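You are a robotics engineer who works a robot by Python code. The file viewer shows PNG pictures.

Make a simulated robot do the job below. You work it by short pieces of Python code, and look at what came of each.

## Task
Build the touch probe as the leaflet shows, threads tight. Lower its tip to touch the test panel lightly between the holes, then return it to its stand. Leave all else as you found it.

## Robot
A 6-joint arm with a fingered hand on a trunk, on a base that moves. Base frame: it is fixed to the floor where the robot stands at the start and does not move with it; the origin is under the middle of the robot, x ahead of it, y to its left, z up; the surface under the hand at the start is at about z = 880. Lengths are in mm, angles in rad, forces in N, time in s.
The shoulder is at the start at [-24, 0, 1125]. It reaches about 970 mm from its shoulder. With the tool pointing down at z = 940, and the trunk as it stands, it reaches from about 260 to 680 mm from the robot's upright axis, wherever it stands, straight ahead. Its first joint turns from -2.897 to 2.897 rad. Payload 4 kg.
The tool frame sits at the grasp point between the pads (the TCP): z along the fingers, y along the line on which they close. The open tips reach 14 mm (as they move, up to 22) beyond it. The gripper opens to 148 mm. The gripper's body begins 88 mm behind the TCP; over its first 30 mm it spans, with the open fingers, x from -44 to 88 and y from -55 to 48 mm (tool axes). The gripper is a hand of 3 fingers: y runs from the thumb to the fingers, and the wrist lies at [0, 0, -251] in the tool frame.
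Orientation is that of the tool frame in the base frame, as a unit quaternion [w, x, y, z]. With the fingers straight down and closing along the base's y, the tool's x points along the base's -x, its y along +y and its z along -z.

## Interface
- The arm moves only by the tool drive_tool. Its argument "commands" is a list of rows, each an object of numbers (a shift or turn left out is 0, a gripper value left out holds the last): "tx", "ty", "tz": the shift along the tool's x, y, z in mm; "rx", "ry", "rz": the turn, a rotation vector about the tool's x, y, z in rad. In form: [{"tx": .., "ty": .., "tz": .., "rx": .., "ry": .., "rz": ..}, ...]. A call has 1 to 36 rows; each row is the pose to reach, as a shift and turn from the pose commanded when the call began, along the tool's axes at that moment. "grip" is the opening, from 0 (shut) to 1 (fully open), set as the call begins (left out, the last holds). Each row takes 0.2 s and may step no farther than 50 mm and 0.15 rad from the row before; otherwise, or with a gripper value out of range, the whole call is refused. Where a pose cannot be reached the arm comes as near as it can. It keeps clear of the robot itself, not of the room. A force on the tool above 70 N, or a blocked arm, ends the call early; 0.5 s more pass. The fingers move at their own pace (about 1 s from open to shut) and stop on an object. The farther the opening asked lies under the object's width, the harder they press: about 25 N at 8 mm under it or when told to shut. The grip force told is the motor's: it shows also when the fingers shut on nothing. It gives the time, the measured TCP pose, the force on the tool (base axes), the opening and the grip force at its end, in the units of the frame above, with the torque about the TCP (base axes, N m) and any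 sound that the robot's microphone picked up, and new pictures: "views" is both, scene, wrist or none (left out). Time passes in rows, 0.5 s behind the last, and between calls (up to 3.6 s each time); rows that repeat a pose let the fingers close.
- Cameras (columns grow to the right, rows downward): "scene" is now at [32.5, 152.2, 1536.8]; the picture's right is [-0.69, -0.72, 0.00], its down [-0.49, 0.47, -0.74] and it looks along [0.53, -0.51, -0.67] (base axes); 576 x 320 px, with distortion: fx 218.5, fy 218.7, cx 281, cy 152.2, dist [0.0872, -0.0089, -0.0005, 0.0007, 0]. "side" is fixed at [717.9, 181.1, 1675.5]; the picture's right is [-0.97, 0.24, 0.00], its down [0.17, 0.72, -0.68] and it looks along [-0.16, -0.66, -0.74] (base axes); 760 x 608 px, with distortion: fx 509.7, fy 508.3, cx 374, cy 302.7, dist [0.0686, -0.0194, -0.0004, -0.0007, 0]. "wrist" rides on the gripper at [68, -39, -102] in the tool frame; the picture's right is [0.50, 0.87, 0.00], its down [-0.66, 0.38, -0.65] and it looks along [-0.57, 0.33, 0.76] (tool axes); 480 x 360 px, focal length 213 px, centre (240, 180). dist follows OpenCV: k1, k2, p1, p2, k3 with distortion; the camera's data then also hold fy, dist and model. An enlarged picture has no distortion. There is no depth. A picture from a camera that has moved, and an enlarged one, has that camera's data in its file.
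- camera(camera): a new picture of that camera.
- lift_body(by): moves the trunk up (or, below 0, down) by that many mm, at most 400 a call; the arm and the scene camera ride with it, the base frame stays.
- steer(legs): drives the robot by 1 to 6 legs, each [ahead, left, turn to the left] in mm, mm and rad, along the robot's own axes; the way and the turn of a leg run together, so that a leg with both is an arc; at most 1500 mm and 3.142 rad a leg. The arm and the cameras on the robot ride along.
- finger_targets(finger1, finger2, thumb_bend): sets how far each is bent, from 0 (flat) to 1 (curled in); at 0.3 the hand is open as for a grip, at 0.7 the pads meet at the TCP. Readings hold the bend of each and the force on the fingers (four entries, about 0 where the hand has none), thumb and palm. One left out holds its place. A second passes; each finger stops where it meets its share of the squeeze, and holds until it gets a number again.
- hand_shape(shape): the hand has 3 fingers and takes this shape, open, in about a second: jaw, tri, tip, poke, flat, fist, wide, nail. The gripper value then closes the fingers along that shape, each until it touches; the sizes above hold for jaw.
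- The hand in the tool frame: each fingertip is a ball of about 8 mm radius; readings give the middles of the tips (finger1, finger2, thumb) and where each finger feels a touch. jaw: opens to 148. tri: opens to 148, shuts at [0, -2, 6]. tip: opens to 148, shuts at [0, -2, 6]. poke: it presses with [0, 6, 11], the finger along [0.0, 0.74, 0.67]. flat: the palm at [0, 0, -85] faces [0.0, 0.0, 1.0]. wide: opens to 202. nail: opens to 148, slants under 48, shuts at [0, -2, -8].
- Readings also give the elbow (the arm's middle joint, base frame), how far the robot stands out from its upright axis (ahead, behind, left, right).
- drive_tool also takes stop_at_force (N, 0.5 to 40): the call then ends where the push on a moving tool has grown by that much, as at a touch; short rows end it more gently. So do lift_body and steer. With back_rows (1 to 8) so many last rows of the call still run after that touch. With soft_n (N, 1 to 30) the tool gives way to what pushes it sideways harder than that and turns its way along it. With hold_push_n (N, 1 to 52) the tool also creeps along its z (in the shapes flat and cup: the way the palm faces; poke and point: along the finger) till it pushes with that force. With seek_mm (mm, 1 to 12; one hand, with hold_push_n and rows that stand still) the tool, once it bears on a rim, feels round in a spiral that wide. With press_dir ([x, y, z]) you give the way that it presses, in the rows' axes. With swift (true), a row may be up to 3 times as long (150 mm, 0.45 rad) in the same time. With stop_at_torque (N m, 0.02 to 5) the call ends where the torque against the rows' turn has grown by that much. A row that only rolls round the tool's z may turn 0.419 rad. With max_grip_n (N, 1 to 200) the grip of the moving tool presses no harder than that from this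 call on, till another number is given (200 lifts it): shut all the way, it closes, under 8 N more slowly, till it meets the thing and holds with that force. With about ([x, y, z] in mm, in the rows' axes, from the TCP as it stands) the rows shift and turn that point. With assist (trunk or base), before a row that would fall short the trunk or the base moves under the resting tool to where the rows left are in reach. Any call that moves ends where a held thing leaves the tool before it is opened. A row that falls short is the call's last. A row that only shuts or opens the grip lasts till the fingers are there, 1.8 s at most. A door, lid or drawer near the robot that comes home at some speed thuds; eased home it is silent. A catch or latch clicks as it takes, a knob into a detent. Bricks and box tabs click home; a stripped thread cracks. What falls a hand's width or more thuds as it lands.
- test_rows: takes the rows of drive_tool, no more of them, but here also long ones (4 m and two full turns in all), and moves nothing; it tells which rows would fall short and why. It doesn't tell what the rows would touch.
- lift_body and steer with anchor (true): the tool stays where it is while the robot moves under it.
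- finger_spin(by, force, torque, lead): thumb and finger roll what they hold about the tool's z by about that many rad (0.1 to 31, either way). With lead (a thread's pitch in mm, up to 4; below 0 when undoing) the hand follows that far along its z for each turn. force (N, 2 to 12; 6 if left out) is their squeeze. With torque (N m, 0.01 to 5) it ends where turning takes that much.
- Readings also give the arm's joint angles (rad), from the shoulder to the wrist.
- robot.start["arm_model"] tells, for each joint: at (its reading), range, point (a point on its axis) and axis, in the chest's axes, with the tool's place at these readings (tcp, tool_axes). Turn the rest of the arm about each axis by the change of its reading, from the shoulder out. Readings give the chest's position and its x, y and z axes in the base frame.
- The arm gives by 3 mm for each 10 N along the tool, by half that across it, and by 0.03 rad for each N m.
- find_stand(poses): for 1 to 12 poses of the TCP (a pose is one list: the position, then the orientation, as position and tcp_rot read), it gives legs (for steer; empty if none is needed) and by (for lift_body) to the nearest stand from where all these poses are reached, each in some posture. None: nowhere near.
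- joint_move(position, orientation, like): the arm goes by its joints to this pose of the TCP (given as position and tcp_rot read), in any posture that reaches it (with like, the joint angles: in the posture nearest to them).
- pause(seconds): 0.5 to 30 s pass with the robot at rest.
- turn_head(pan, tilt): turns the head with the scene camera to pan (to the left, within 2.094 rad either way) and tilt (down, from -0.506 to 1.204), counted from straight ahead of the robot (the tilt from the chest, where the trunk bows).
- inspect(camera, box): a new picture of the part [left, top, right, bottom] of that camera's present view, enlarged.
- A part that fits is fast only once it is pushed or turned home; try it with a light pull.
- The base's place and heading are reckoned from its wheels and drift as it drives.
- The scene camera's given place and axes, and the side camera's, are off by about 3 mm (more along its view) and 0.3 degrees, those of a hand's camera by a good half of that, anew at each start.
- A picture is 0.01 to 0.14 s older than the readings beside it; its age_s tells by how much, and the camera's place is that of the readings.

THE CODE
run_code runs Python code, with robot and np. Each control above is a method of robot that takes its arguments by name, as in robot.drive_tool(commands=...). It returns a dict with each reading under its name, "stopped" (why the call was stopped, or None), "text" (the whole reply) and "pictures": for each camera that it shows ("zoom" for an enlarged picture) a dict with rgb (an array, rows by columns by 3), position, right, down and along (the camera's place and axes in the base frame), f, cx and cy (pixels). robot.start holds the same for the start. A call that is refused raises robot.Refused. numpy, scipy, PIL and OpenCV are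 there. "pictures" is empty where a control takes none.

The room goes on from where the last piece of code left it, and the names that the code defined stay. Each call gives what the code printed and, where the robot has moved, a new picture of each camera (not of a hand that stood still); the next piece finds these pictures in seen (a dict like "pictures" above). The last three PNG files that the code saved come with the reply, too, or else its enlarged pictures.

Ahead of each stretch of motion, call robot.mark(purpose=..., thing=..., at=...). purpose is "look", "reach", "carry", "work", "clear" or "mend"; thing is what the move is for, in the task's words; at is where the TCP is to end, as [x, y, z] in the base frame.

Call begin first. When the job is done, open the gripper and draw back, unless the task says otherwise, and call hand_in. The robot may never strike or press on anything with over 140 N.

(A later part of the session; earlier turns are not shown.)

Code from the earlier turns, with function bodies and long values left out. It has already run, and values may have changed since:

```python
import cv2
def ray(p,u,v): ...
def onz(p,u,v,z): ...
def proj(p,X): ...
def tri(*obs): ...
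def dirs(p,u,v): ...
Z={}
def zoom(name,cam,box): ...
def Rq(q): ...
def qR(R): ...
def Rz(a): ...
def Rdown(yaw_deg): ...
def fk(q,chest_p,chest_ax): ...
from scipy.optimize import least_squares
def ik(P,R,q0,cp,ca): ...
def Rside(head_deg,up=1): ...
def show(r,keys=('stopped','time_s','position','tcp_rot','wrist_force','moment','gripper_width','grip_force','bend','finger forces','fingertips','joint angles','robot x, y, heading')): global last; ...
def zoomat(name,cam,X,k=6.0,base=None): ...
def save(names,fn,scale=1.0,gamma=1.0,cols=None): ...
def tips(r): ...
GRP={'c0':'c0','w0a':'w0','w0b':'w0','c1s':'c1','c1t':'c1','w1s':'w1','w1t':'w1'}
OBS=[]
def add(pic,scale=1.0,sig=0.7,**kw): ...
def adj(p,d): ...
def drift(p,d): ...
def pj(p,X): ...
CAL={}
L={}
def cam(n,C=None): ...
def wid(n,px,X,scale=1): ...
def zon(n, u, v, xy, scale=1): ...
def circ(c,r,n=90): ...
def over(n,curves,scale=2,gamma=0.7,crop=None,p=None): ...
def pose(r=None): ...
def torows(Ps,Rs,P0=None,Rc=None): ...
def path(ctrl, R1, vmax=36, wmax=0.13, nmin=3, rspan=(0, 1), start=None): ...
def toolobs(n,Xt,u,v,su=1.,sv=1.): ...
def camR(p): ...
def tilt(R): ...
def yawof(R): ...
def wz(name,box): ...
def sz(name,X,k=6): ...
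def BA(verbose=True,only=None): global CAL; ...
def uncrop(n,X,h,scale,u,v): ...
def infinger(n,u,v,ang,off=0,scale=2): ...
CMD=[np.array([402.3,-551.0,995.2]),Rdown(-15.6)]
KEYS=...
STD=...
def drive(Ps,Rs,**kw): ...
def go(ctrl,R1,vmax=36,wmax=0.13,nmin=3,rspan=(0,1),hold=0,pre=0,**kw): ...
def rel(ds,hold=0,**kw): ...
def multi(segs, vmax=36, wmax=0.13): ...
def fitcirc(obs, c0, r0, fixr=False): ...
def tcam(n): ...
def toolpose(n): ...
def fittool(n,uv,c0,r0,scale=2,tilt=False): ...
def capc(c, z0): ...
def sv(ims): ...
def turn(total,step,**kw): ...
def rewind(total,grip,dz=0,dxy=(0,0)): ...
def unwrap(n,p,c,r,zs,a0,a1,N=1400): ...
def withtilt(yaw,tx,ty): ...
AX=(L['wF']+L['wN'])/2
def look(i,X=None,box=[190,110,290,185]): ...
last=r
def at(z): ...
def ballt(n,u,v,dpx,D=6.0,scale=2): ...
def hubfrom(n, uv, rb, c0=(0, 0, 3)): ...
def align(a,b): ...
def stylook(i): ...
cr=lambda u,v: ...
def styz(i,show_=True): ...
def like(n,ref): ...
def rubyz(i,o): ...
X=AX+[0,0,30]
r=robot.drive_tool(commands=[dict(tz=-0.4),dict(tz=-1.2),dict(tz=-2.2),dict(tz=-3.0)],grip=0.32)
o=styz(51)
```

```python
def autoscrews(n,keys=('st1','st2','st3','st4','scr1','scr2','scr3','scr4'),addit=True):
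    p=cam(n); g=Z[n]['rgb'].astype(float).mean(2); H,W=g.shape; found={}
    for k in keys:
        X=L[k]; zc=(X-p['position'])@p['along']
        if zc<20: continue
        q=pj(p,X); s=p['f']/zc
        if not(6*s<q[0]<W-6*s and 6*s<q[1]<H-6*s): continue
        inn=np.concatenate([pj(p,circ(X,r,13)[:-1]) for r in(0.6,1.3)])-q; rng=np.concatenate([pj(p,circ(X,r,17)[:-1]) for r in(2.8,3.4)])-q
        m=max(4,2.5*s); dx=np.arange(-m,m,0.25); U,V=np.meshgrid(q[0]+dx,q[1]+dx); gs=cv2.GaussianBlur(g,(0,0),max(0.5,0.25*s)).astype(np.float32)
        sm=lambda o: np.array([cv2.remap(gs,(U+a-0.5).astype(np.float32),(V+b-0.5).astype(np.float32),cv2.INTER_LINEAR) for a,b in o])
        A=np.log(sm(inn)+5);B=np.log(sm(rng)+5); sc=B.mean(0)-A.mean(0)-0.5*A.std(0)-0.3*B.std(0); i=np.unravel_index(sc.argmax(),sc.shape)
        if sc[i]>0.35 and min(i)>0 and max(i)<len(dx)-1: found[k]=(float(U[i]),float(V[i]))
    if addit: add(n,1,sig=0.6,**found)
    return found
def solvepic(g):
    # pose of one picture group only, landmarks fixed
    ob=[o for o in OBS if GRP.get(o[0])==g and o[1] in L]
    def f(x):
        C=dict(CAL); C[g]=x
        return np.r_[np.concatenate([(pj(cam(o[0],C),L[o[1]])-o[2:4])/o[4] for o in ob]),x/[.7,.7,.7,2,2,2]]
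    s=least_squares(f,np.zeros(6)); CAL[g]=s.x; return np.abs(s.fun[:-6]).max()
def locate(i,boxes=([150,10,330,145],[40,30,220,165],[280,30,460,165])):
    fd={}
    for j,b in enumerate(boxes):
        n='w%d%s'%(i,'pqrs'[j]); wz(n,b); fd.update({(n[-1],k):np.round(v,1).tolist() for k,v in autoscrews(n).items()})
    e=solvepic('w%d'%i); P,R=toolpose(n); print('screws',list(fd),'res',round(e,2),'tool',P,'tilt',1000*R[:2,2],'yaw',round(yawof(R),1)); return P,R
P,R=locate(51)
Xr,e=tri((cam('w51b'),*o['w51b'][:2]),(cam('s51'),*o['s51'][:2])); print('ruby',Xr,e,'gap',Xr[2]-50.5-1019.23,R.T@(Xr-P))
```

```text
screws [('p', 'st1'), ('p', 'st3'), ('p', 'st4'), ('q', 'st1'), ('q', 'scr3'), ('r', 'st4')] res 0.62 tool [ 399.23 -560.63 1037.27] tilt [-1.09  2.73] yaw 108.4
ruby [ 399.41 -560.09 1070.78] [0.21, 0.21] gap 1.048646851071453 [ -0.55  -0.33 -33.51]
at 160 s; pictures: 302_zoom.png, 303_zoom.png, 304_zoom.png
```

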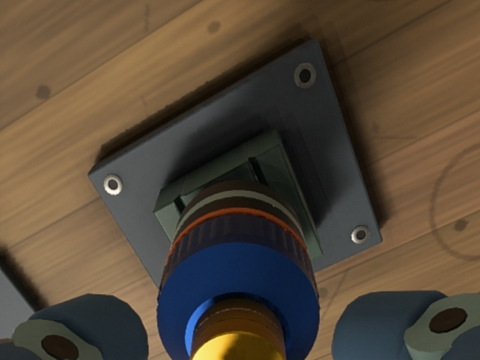

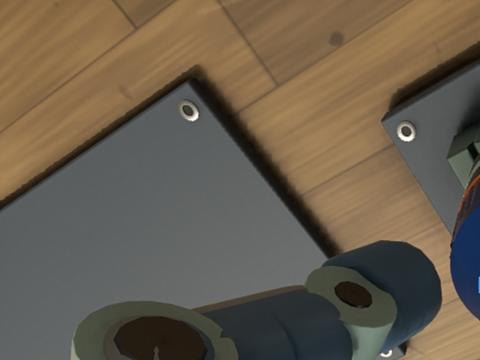

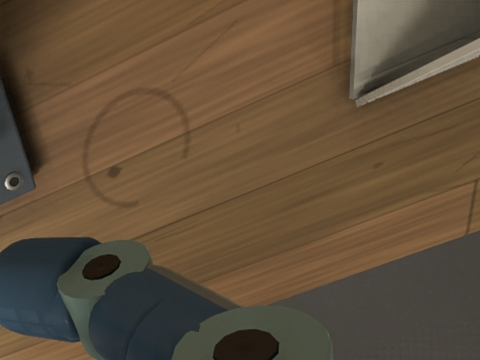

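```python
robot.mark(purpose='mend',thing='gold module',at=[400.3,-559.9,1018])
CMD[1]=Rdown(108.4); t=CMD[1].T@np.array([0.15,0.4,0]); rows=[]
for z,a in ((4,0.1),(11,0.24),(17.8,0.38)): rows.append(dict(tx=float(t[0]),ty=float(t[1]),tz=z,rz=-a))
n=12
for i in range(1,n+1): rows.append(dict(rows[2],rz=-0.38-(5.11-0.38)*i/n))
r=robot.drive_tool(commands=rows); show(r,KEYS)
r=robot.drive_tool(commands=[{}],grip=0.0,max_grip_n=18); show(r,KEYS+('touch',))
assert 17<r['gripper_width']<28
r=robot.drive_tool(commands=[{}]*5,hold_push_n=9); show(r,KEYS); print([(k,r[k]) for k in r if k not in STD])
look(52)
```

```text
stopped None; time_s 163.5; position [400.3, -558.8, 1019.4]; tcp_rot [-0.002, -0.35, 0.937, 0.004]; wrist_force [0.1, -0.4, -0.8]; moment [-0.01, 0.02, 0.0]; gripper_width 48.6; finger forces [0.0, 0.0, 0.0, 0.0, 0.0, 0.0]; fingertips [[27.9, 15.7, 5.7], [-27.8, 16.1, 6.3], [-0.1, -32.1, 5.4]]; joint angles [0.515, 0.464, 0.0, 1.538, 0.079, 1.031, -2.843]; 
stopped None; time_s 165.2; position [400.3, -558.8, 1019.3]; tcp_rot [-0.001, -0.349, 0.937, 0.003]; wrist_force [0.0, 0.0, 0.1]; mean force [0.2, 0.16, 0.09]; moment [0.03, -0.03, 0.01]; gripper_width 23.1; finger forces [14.8, 14.6, 0.0, 0.1, 14.9, 0.0]; fingertips [[15.0, 8.4, 5.5], [-13.8, 8.8, 4.4], [0.4, -18.3, 5.4]]; joint angles [0.515, 0.464, 0.0, 1.538, 0.079, 1.03, -2.838]; touch [[11.5, 4.8, 6.4], [-9.8, 6.5, 5.5], [0.6, -12.8, 4.8]]; 
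stopped None; time_s 166.4; position [398.9, -559.9, 1018.2]; tcp_rot [0.0, -0.349, 0.937, 0.001]; wrist_force [0.0, 0.5, 9.8]; mean force [-0.22, -0.12, 7.15]; moment [-0.02, 0.0, 0.01]; gripper_width 23.1; finger forces [17.4, 16.3, 0.0, 0.0, 17.5, 0.0]; fingertips [[15.0, 8.4, 5.5], [-13.7, 7.8, 4.8], [0.4, -18.3, 5.4]]; joint angles [0.513, 0.466, 0.0, 1.539, 0.079, 1.025, -2.838]; 
[('heard', 'snap')]
at 166 s; pictures: scene, wrist, side, v064.png
```

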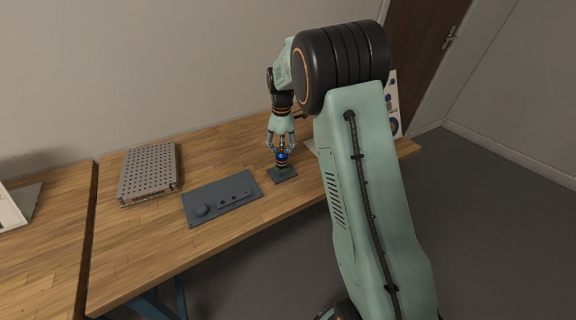

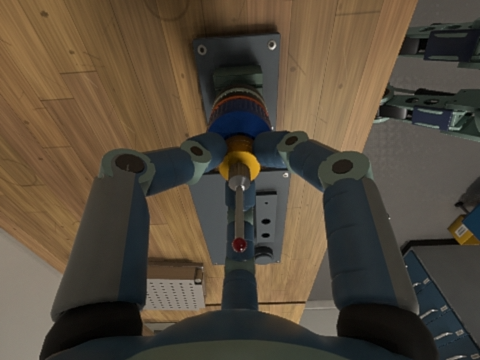

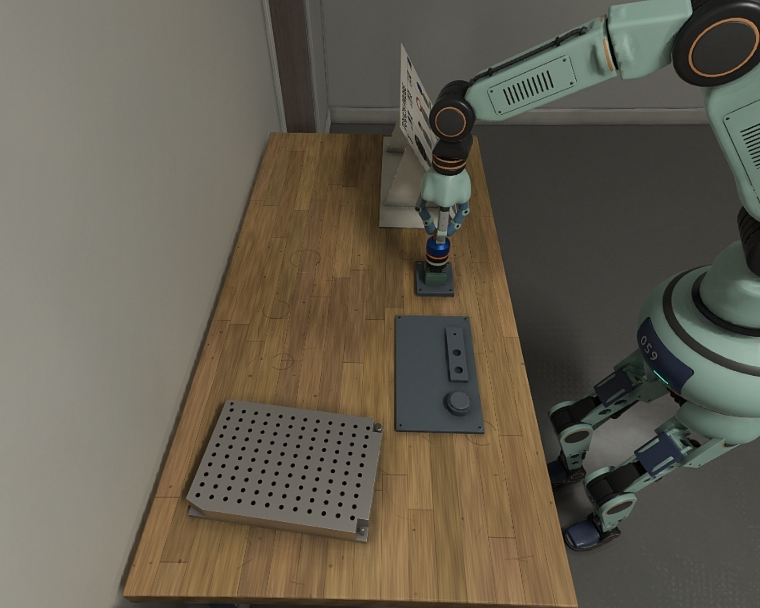

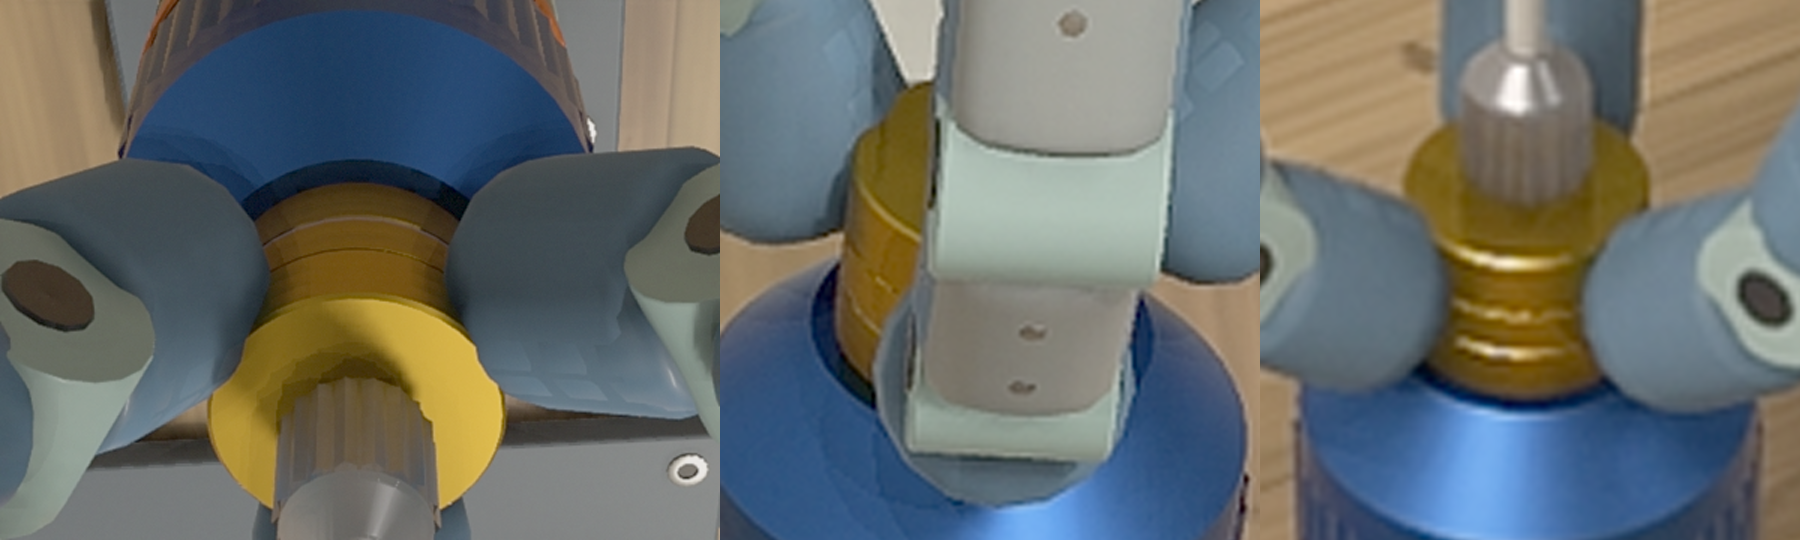

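```python
robot.mark(purpose='reach',thing='stylus',at=[400.3,-559.9,1036])
r=robot.drive_tool(commands=[{},dict(tz=-5),dict(tz=-14),dict(tz=-19.5)],grip=0.22); show(r,KEYS); print([(k,r[k]) for k in r if k not in STD])
P,R=locate(53,boxes=([150,10,330,145],[160,130,320,250]))
o=styz(53)
Xr,e=tri((cam('w53b'),*o['w53b'][:2]),(like('c53','c46'),*o['c53'][:2])); print('ruby',Xr,e,'gap',Xr[2]-50.5-1019.23,R.T@(Xr-P))
```

```text
stopped None; time_s 169.4; position [400.2, -559.9, 1034.4]; tcp_rot [0.0, -0.349, 0.937, 0.002]; wrist_force [1.0, 0.7, -0.1]; moment [-0.01, -0.02, 0.0]; gripper_width 32.5; finger forces [0.1, 0.0, 0.0, 0.0, 0.0, 0.0]; fingertips [[20.7, 12.2, 6.1], [-20.7, 11.7, 5.9], [-0.3, -23.7, 6.3]]; joint angles [0.515, 0.449, 0.0, 1.522, 0.077, 1.063, -2.836]; 
[]
screws [('p', 'st3'), ('p', 'st4'), ('q', 'scr3'), ('q', 'scr4')] res 0.68 tool [ 399.41 -560.07 1033.38] tilt [-3.59  7.29] yaw 41.0
{'w53b': (238.1, 247.7, 37.7), 'c53': (288.4, 66.0, 4.7)}
ruby [ 399.69 -560.34 1070.61] [0.02, 0.02] gap 0.8795330808241033 [ -0.11  -0.09 -37.23]
at 169 s; pictures: scene, wrist, side, v065.png
```

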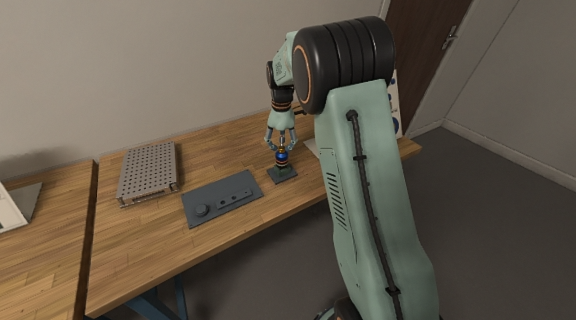

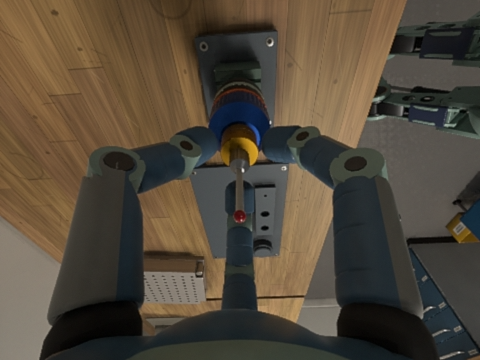

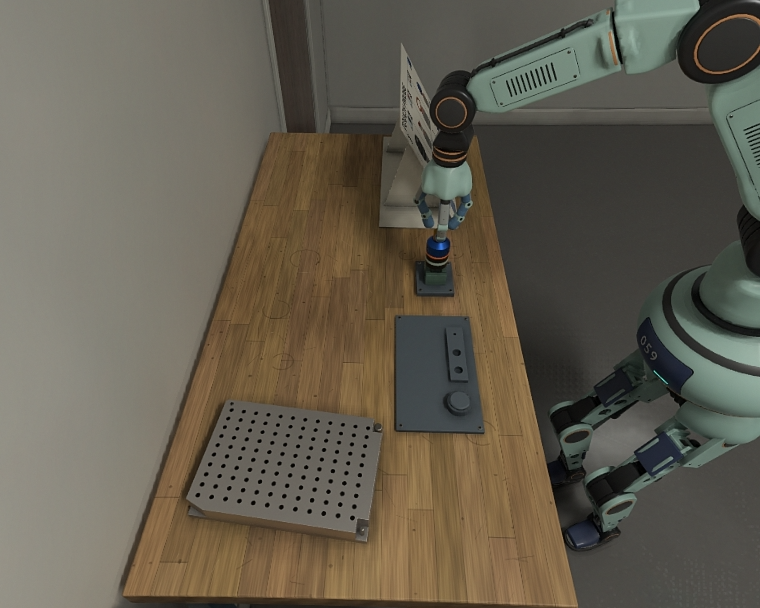

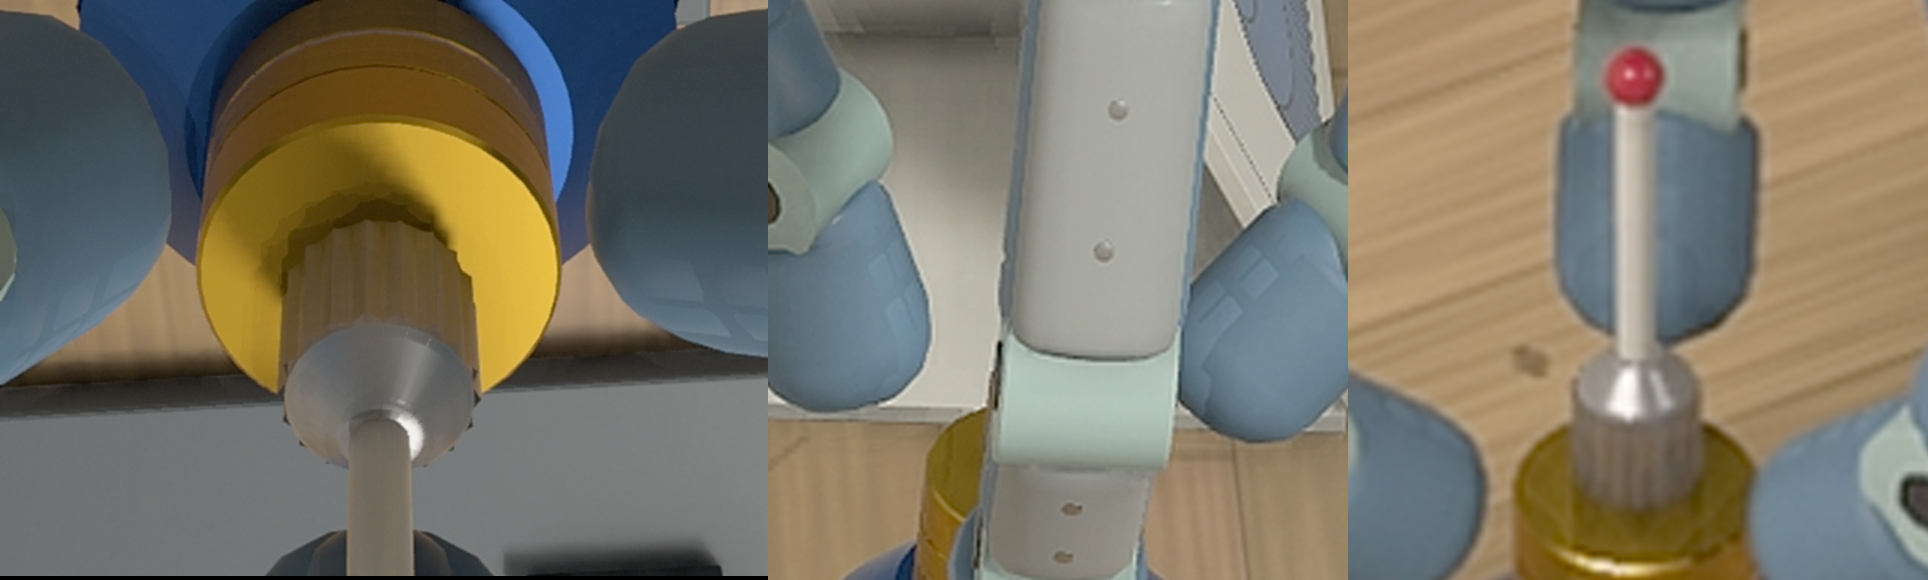

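```python
r=robot.drive_tool(commands=[dict(tz=-2.3)]); show(r,KEYS)
def chk(i):
    P,R=locate(i,boxes=([150,10,330,145],[160,130,320,250]))
    o=styz(i)
    ob=[(cam('w%db'%i),*o['w%db'%i][:2])]
    if 'c%d'%i in o and o['c%d'%i][2]>4.3: ob.append((like('c%d'%i,'c46'),*o['c%d'%i][:2]))
    if 's%d'%i in o and o['s%d'%i][2]>8.4: ob.append((cam('s%d'%i),*o['s%d'%i][:2]))
    if len(ob)>1:
        Xr,e=tri(*ob); print('ruby',Xr,e,'gap',round(Xr[2]-50.5-1019.23,2),'in tool',R.T@(Xr-P))
    return P,R
P,R=chk(54)
```

```text
stopped None; time_s 170.1; position [399.8, -559.3, 1036.1]; tcp_rot [0.0, -0.349, 0.937, 0.002]; wrist_force [-0.8, 0.2, 0.0]; moment [-0.01, 0.0, 0.01]; gripper_width 32.5; finger forces [0.1, 0.0, 0.0, 0.1, 0.0, 0.0]; fingertips [[20.7, 12.2, 6.1], [-20.7, 11.7, 5.9], [-0.3, -23.7, 6.3]]; joint angles [0.517, 0.447, 0.0, 1.517, 0.077, 1.07, -2.836]; 
screws [('p', 'st3'), ('p', 'st4'), ('q', 'scr3'), ('q', 'scr4')] res 0.76 tool [ 399.55 -559.8  1037.01] tilt [-3.92  5.63] yaw 41.0
{'w54b': (238.8, 216.6, 37.1), 'c54': (288.2, 65.7, 4.8)}
ruby [ 399.67 -560.06 1071.04] [0.13, 0.13] gap 1.31 in tool [  0.06  -0.04 -34.03]
at 170 s; pictures: scene, wrist, side, v066.png
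```

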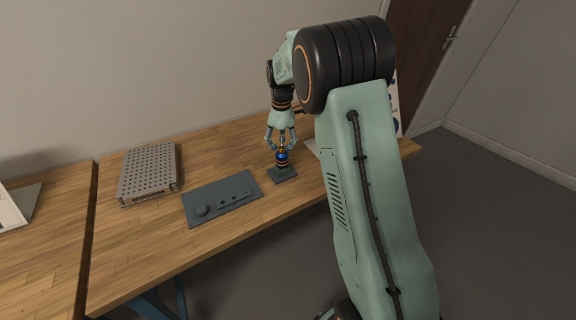

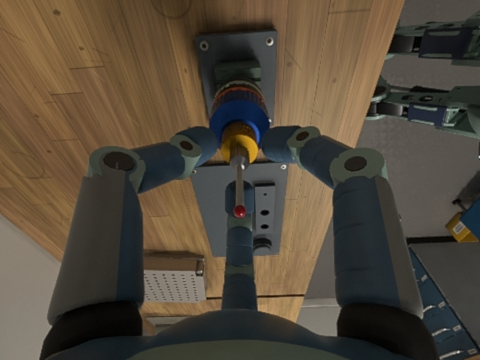

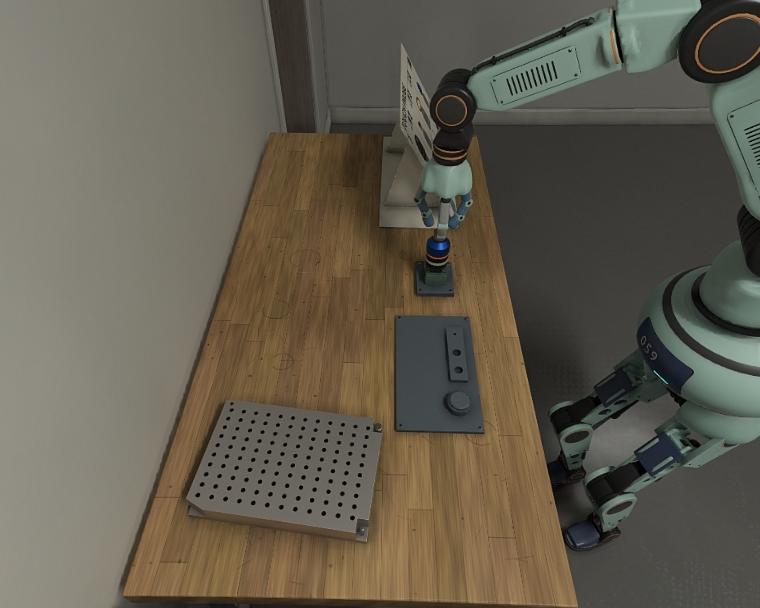

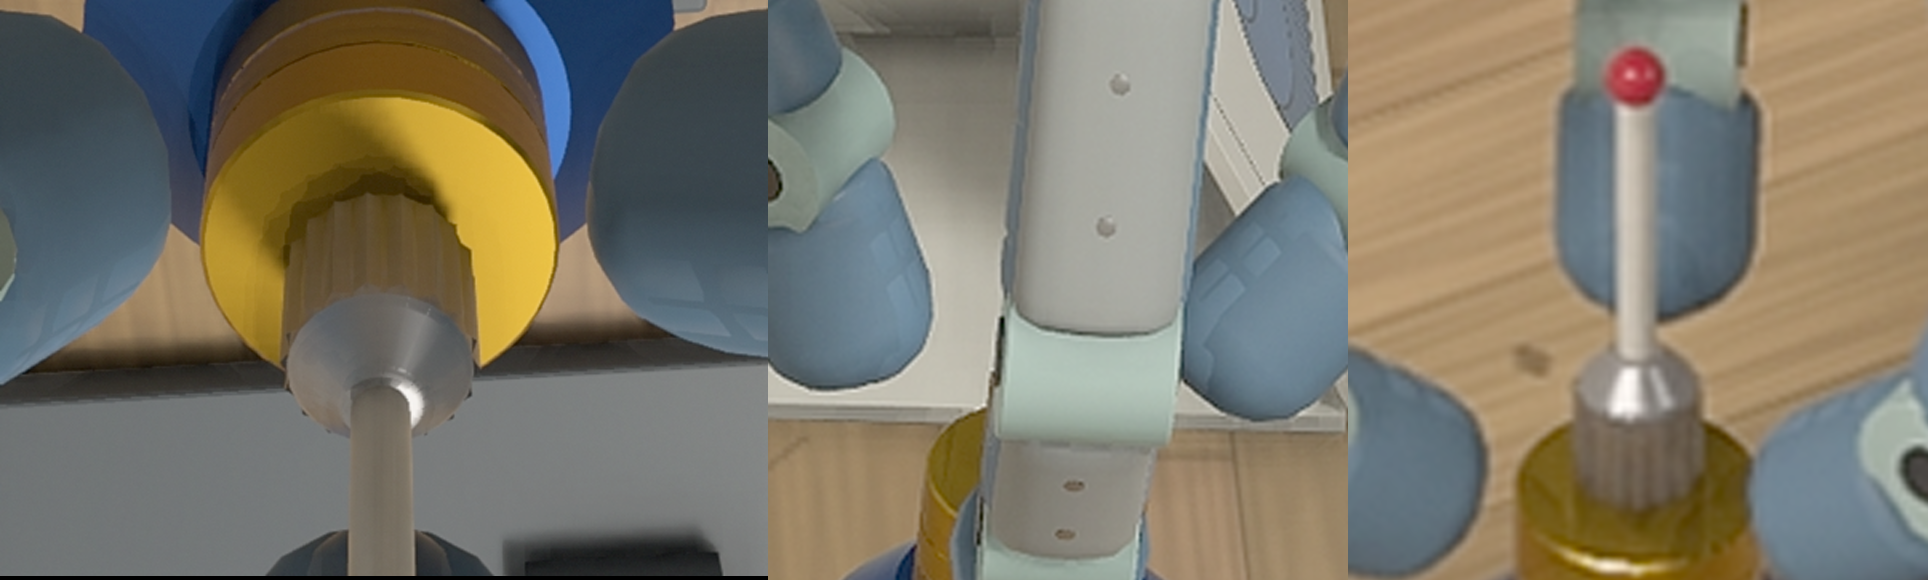

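```python
robot.mark(purpose='work',thing='stylus',at=[399.8,-559.5,1036])
r=robot.finger_targets(finger1=0.689,finger2=0.689,thumb_bend=0.689); show(r,KEYS+('bend','touch'))
def safe(r):
    t=r.get('touch'); 
    try: T=np.array(t,float)
    except Exception: return False
    F=np.array(r['fingertips']); rad=np.linalg.norm(F[:,:2],axis=1)
    return T[:,2].max()<10.5 and np.ptp(rad)<3.2 and np.abs(r.get('mean force',[0])).max()<2.5
print(safe(r))
if safe(r):
    rows=[dict(tz=0.5,rz=0.12)]+[dict(tz=0.5,rz=0.12+(5.72-0.12)*i/17) for i in range(1,18)]
    j0=r['joint angles'][6]
    r=robot.drive_tool(commands=rows,stop_at_torque=0.08); show(r,KEYS+('touch',)); print([(k,r[k]) for k in r if k not in STD],r['joint angles'][6]-j0)
P,R=chk(55)
```

```text
stopped None; time_s 171.3; position [399.8, -559.5, 1036.6]; tcp_rot [0.0, -0.349, 0.937, 0.002]; wrist_force [1.0, 0.5, 1.1]; mean force [-0.02, -0.07, 0.21]; moment [-0.02, -0.01, 0.01]; gripper_width 6.0; finger forces [2.7, 1.5, 0.0, 0.0, 2.9, 0.0]; fingertips [[11.4, 5.9, 7.5], [-11.3, 6.6, 7.3], [-0.2, -11.9, 6.8]]; joint angles [0.517, 0.445, 0.0, 1.515, 0.077, 1.07, -2.836]; bend [0.67, 0.67, 0.69]; touch [[4.7, 4.2, 7.1], [-5.5, 2.3, 6.7], [0.2, -5.3, 6.8]]; 
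True
stopped None; time_s 175.3; position [398.5, -559.7, 1034.9]; tcp_rot [0.004, -0.596, 0.803, 0.001]; wrist_force [-0.1, -0.4, -0.4]; moment [-0.01, 0.01, 0.0]; gripper_width 6.0; finger forces [1.7, 2.2, 0.1, 0.1, 2.3, 0.1]; fingertips [[10.7, 6.5, 5.8], [-11.0, 5.6, 6.0], [-0.4, -12.1, 5.3]]; joint angles [0.518, 0.445, 0.0, 1.524, 0.084, 1.059, 2.878]; touch [[5.1, 2.9, 6.0], [-5.1, 3.0, 5.9], [0.1, -5.7, 6.0]]; 
[] 5.714
screws [('p', 'st1'), ('p', 'st3'), ('p', 'st4')] res 0.42 tool [ 399.56 -560.62 1035.31] tilt [0.79 8.1 ] yaw 73.3
{'w55b': (238.1, 233.5, 36.8), 's55': (382.0, 242.0, 8.9), 'c55': (289.1, 67.1, 4.7)}
ruby [ 399.14 -559.87 1070.32] [0.3, 0.14, 0.23] gap 0.59 in tool [ -0.88   0.67 -35.  ]
at 175 s; pictures: scene, wrist, side, v067.png
```

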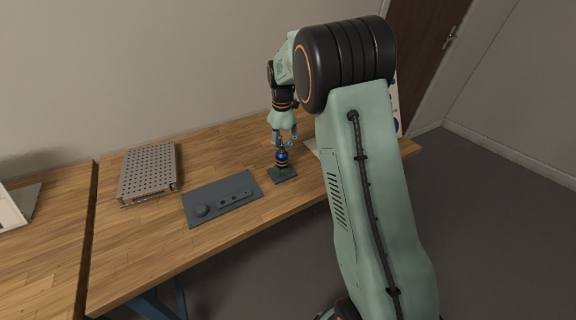

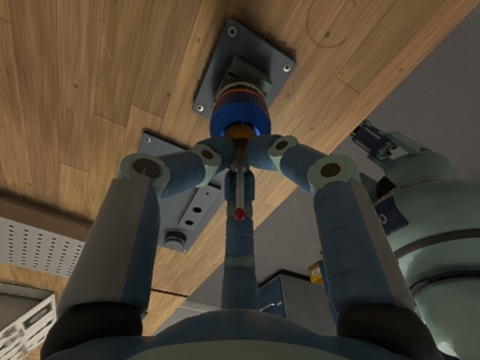

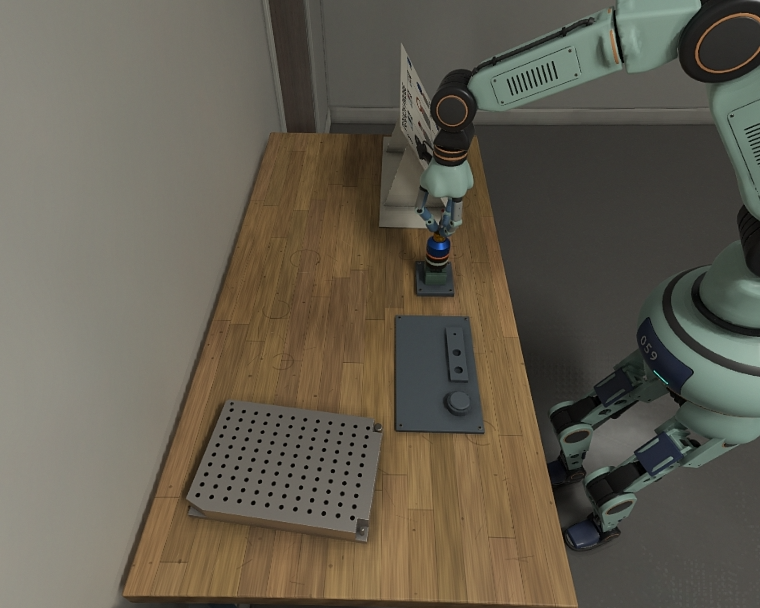

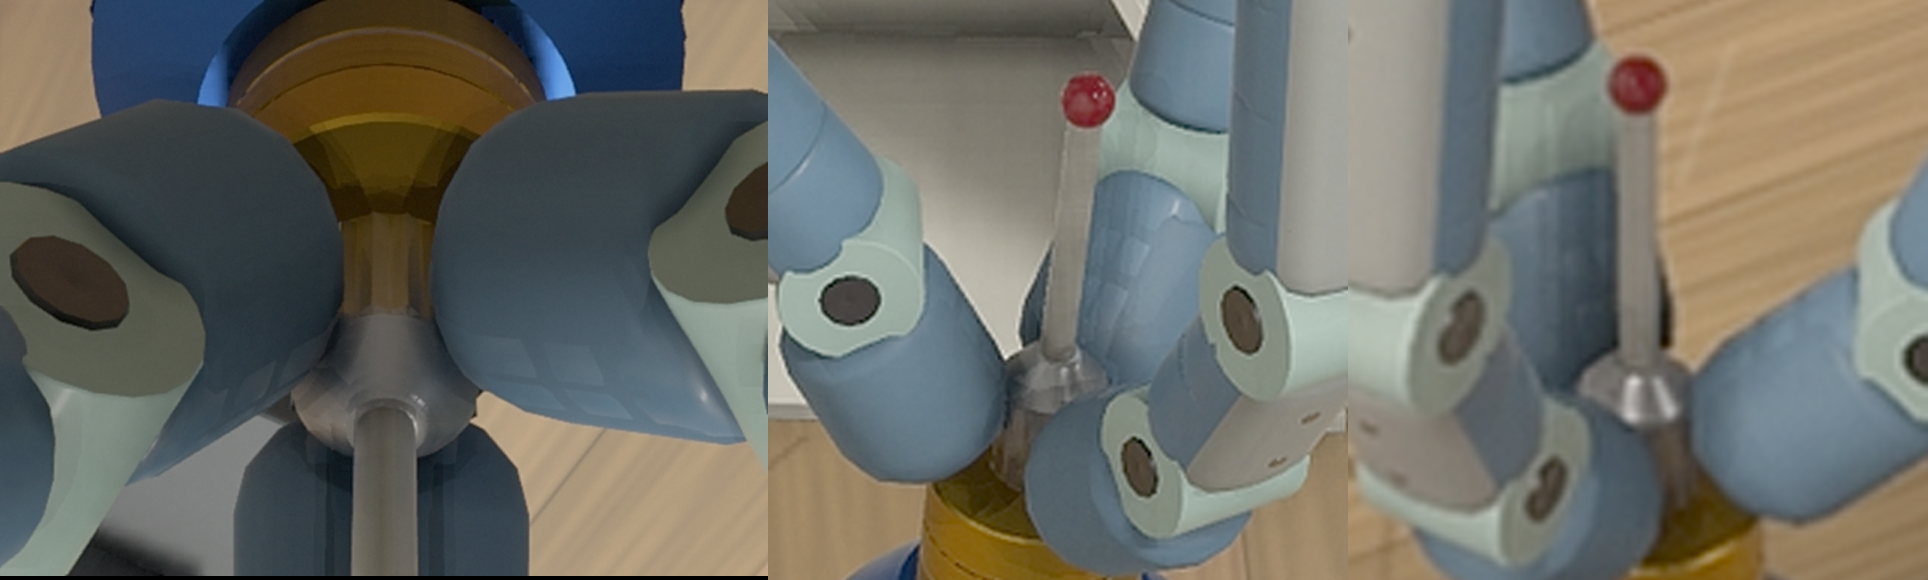

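```python
print(KEYS)
P,R=chk(56)
```

```text
('stopped', 'time_s', 'position', 'tcp_rot', 'wrist_force', 'mean force', 'moment', 'gripper_width', 'finger forces', 'fingertips', 'joint angles')
screws [('p', 'st1'), ('p', 'st3'), ('p', 'st4')] res 0.42 tool [ 399.56 -560.62 1035.31] tilt [0.79 8.1 ] yaw 73.3
{'w56b': (238.1, 233.5, 36.8), 's56': (382.5, 242.0, 9.0), 'c56': (289.1, 67.1, 4.7)}
ruby [ 399.08 -559.82 1070.33] [0.36, 0.14, 0.32] gap 0.6 in tool [ -0.9    0.75 -35.01]
at 175 s; pictures: v068.png
```

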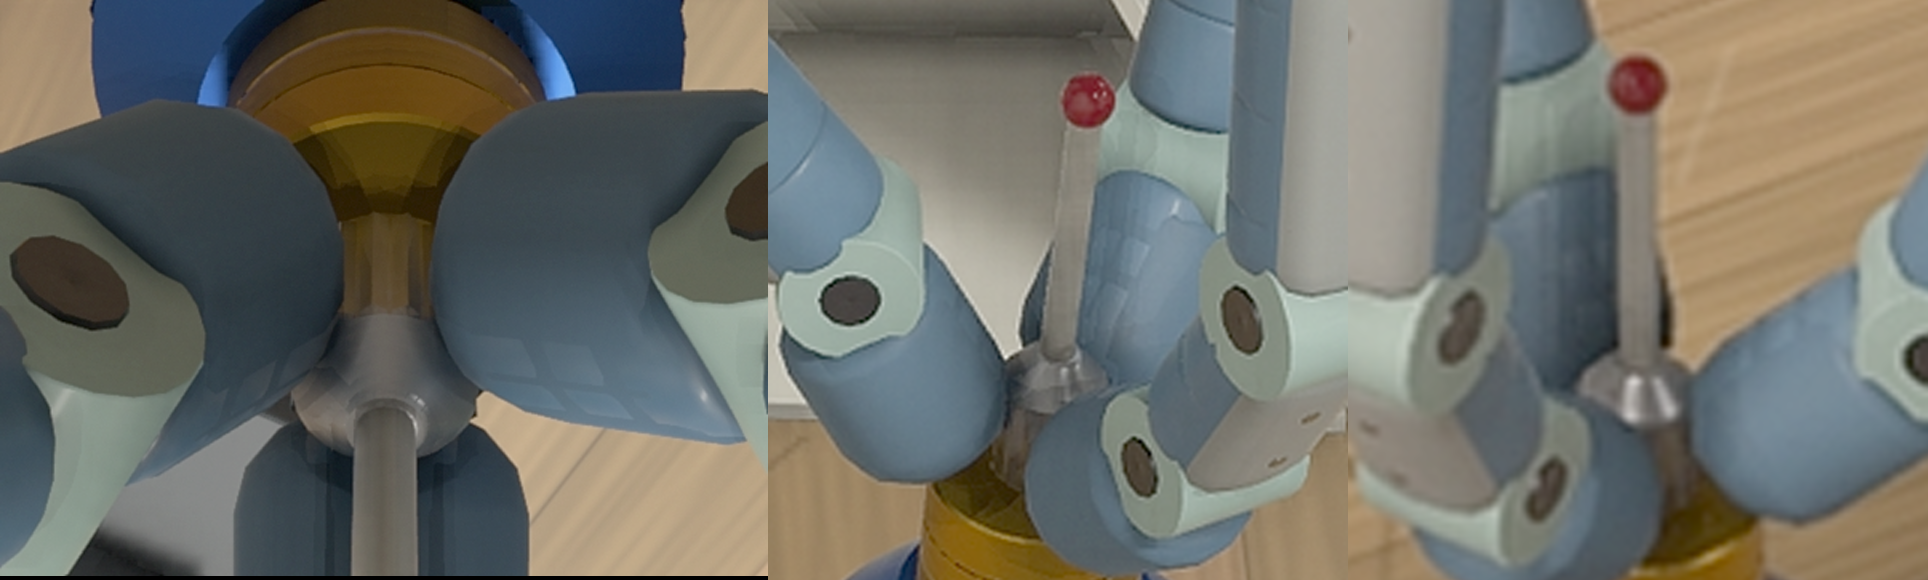

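```python
CMD[1]=Rdown(yawof(pose(last)[1]))
robot.mark(purpose='work',thing='stylus',at=[399.3,-560,1035.5])
r=rewind(5.72,0.17,dz=0.4)
P,R=chk(57)
```

```text
stopped None; time_s 179.6; position [400.4, -559.5, 1035.8]; tcp_rot [0.003, -0.352, 0.936, 0.002]; wrist_force [0.9, 0.4, 0.0]; moment [0.0, -0.03, 0.01]; gripper_width 24.1; finger forces [0.0, 0.0, 0.1, 0.0, 0.1, 0.1]; fingertips [[18.1, 9.9, 6.2], [-17.7, 11.0, 6.0], [-0.6, -20.3, 5.7]]; joint angles [0.518, 0.443, 0.0, 1.525, 0.082, 1.058, -2.848]; 
screws [('p', 'st3'), ('p', 'st4'), ('q', 'scr4')] res 0.35 tool [ 399.32 -560.03 1035.39] tilt [5.85 6.14] yaw 41.4
{'w57b': (242.9, 219.7, 37.0), 'c57': (289.0, 67.0, 4.7)}
ruby [ 398.98 -560.33 1070.1 ] [0.19, 0.19] gap 0.37 in tool [  0.16   0.02 -34.71]
at 180 s; pictures: scene, wrist, side, v069.png
```

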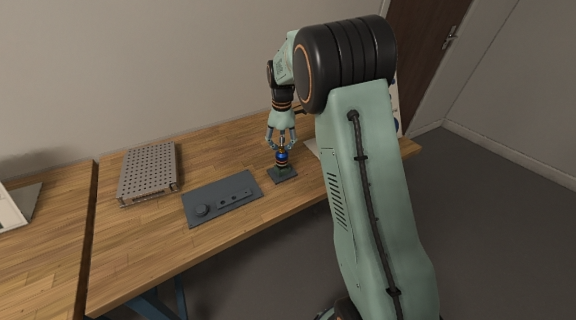

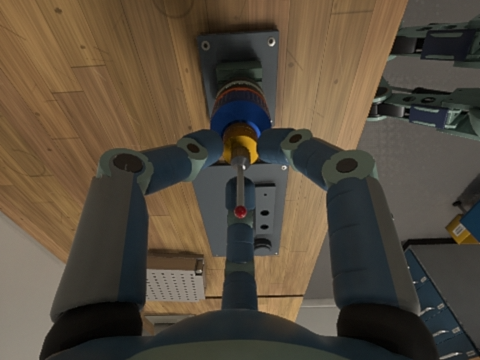

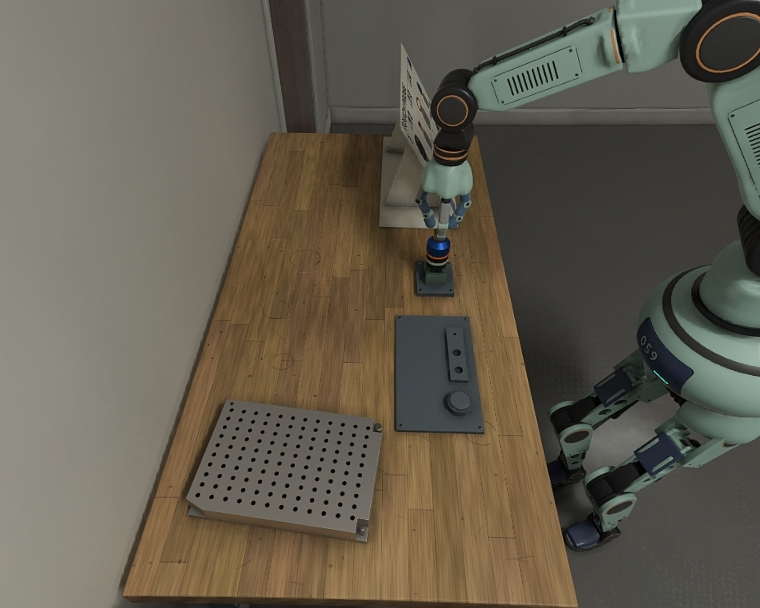

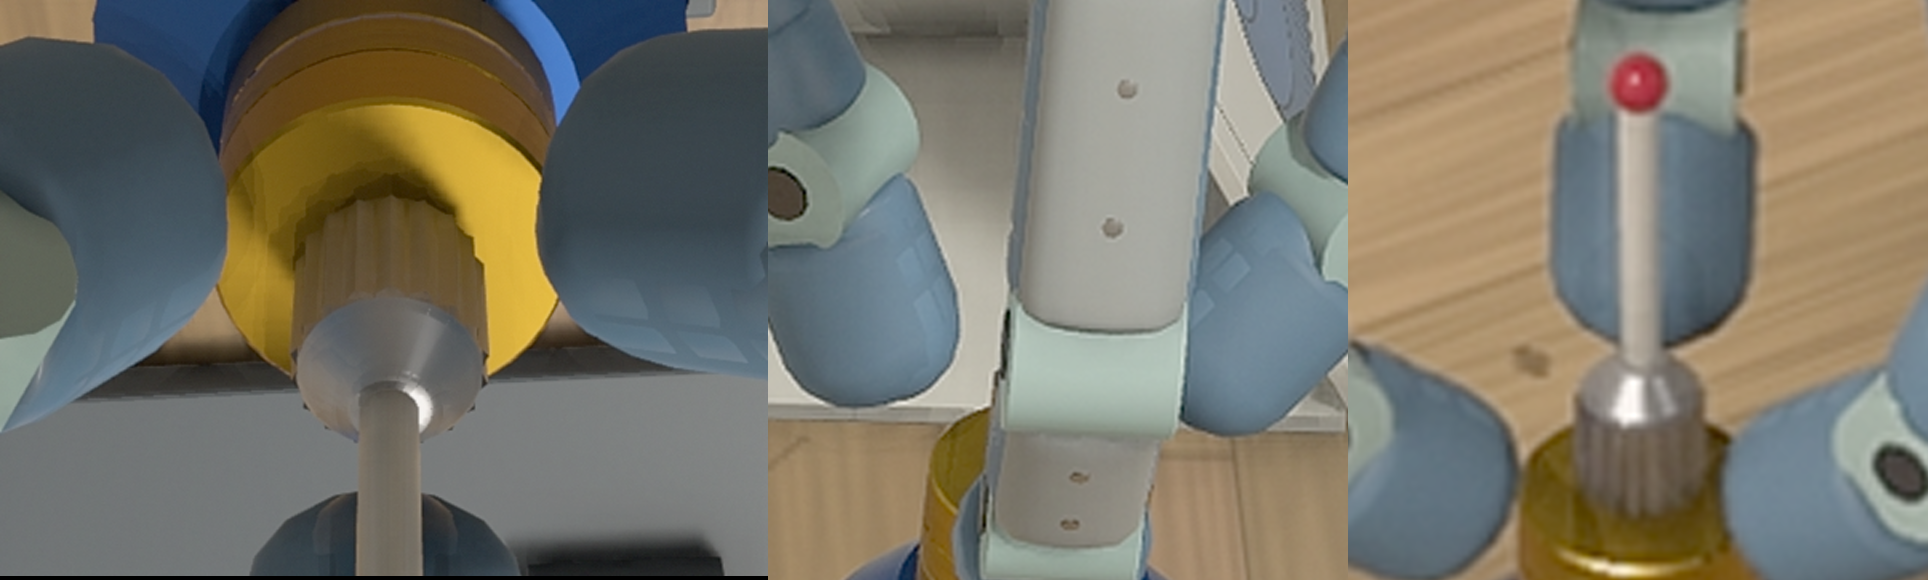

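```python
r=robot.finger_targets(finger1=0.689,finger2=0.689,thumb_bend=0.689); show(r,KEYS); print(r.get('touch'),safe(r)); print([ (k,r[k]) for k in r if k not in STD])
```

```text
stopped None; time_s 180.9; position [399.9, -559.1, 1035.5]; tcp_rot [0.003, -0.351, 0.936, 0.001]; wrist_force [0.1, 0.1, 0.0]; mean force [-0.19, -0.31, 0.32]; moment [-0.03, 0.03, 0.01]; gripper_width 5.8; finger forces [4.3, 2.3, 0.1, 0.0, 3.0, 0.1]; fingertips [[10.0, 4.9, 5.1], [-10.7, 6.2, 6.7], [0.3, -11.7, 6.1]]; joint angles [0.518, 0.442, 0.0, 1.525, 0.082, 1.059, -2.843]; 
[[4.6, 3.2, 5.9], [-5.8, 2.2, 6.0], [1.1, -5.7, 5.6]] True
[]
at 181 s; pictures: scene, wrist, side
```

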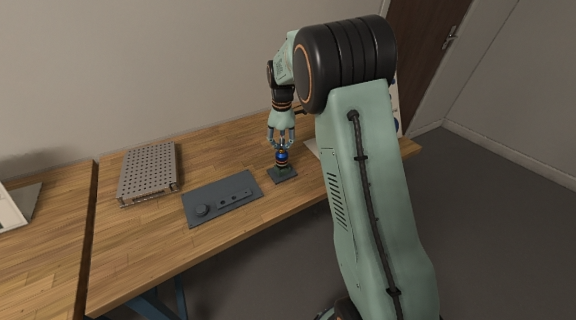

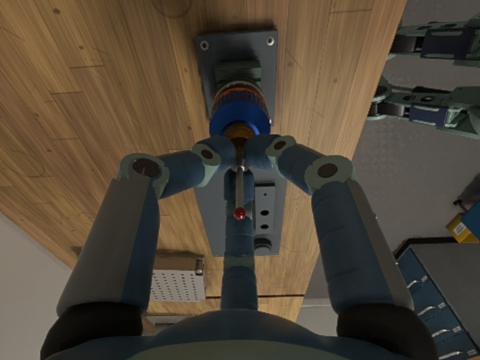

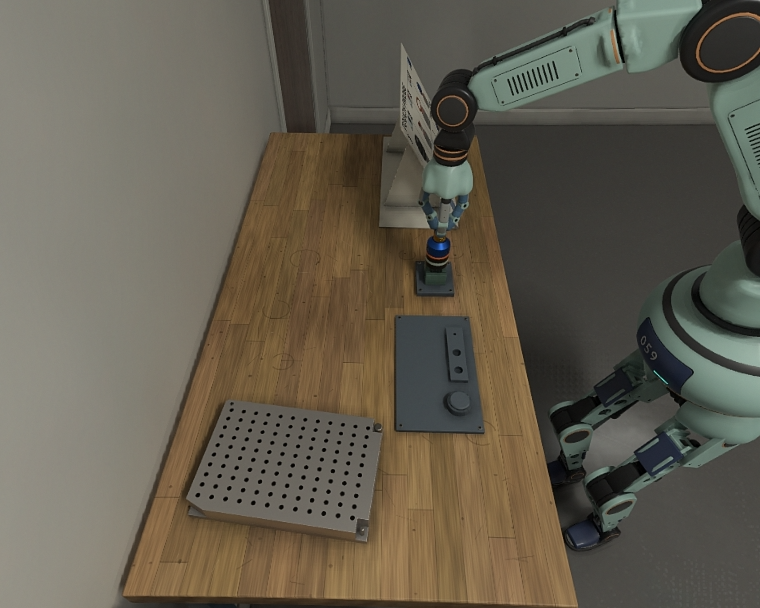

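```python
r=turn(4.6,0.36,stop_at_torque=0.06); print(r.get('touch'),safe(r))
P,R=chk(58)
```

```text
stopped None; time_s 184.0; position [400.0, -559.4, 1034.4]; tcp_rot [-0.004, 0.932, -0.364, 0.0]; wrist_force [0.1, 0.8, -0.3]; moment [-0.01, 0.02, 0.02]; gripper_width 5.7; finger forces [4.2, 2.7, 0.1, 0.0, 2.9, 0.0]; fingertips [[10.0, 4.9, 5.1], [-10.7, 6.2, 6.7], [0.3, -11.7, 6.1]]; joint angles [0.518, 0.445, 0.0, 1.524, 0.084, 1.061, 1.758]; 
  turned 4.601 dz -1.1
[[5.7, 3.2, 5.9], [-6.0, 1.9, 5.8], [0.9, -6.6, 5.8]] True
screws [('p', 'st1'), ('p', 'st2'), ('p', 'st3'), ('p', 'st4')] res 0.72 tool [ 400.06 -559.74 1035.09] tilt [0.01 7.41] yaw 137.5
{'w58b': (226.0, 225.4, 37.4), 's58': (381.7, 245.2, 9.0), 'c58': (286.3, 67.9, 5.0)}
ruby [ 399.65 -558.74 1069.88] [0.26, 0.17, 0.3] gap 0.15 in tool [ -1.16  -0.65 -34.78]
at 184 s; pictures: scene, wrist, side, v070.png
```

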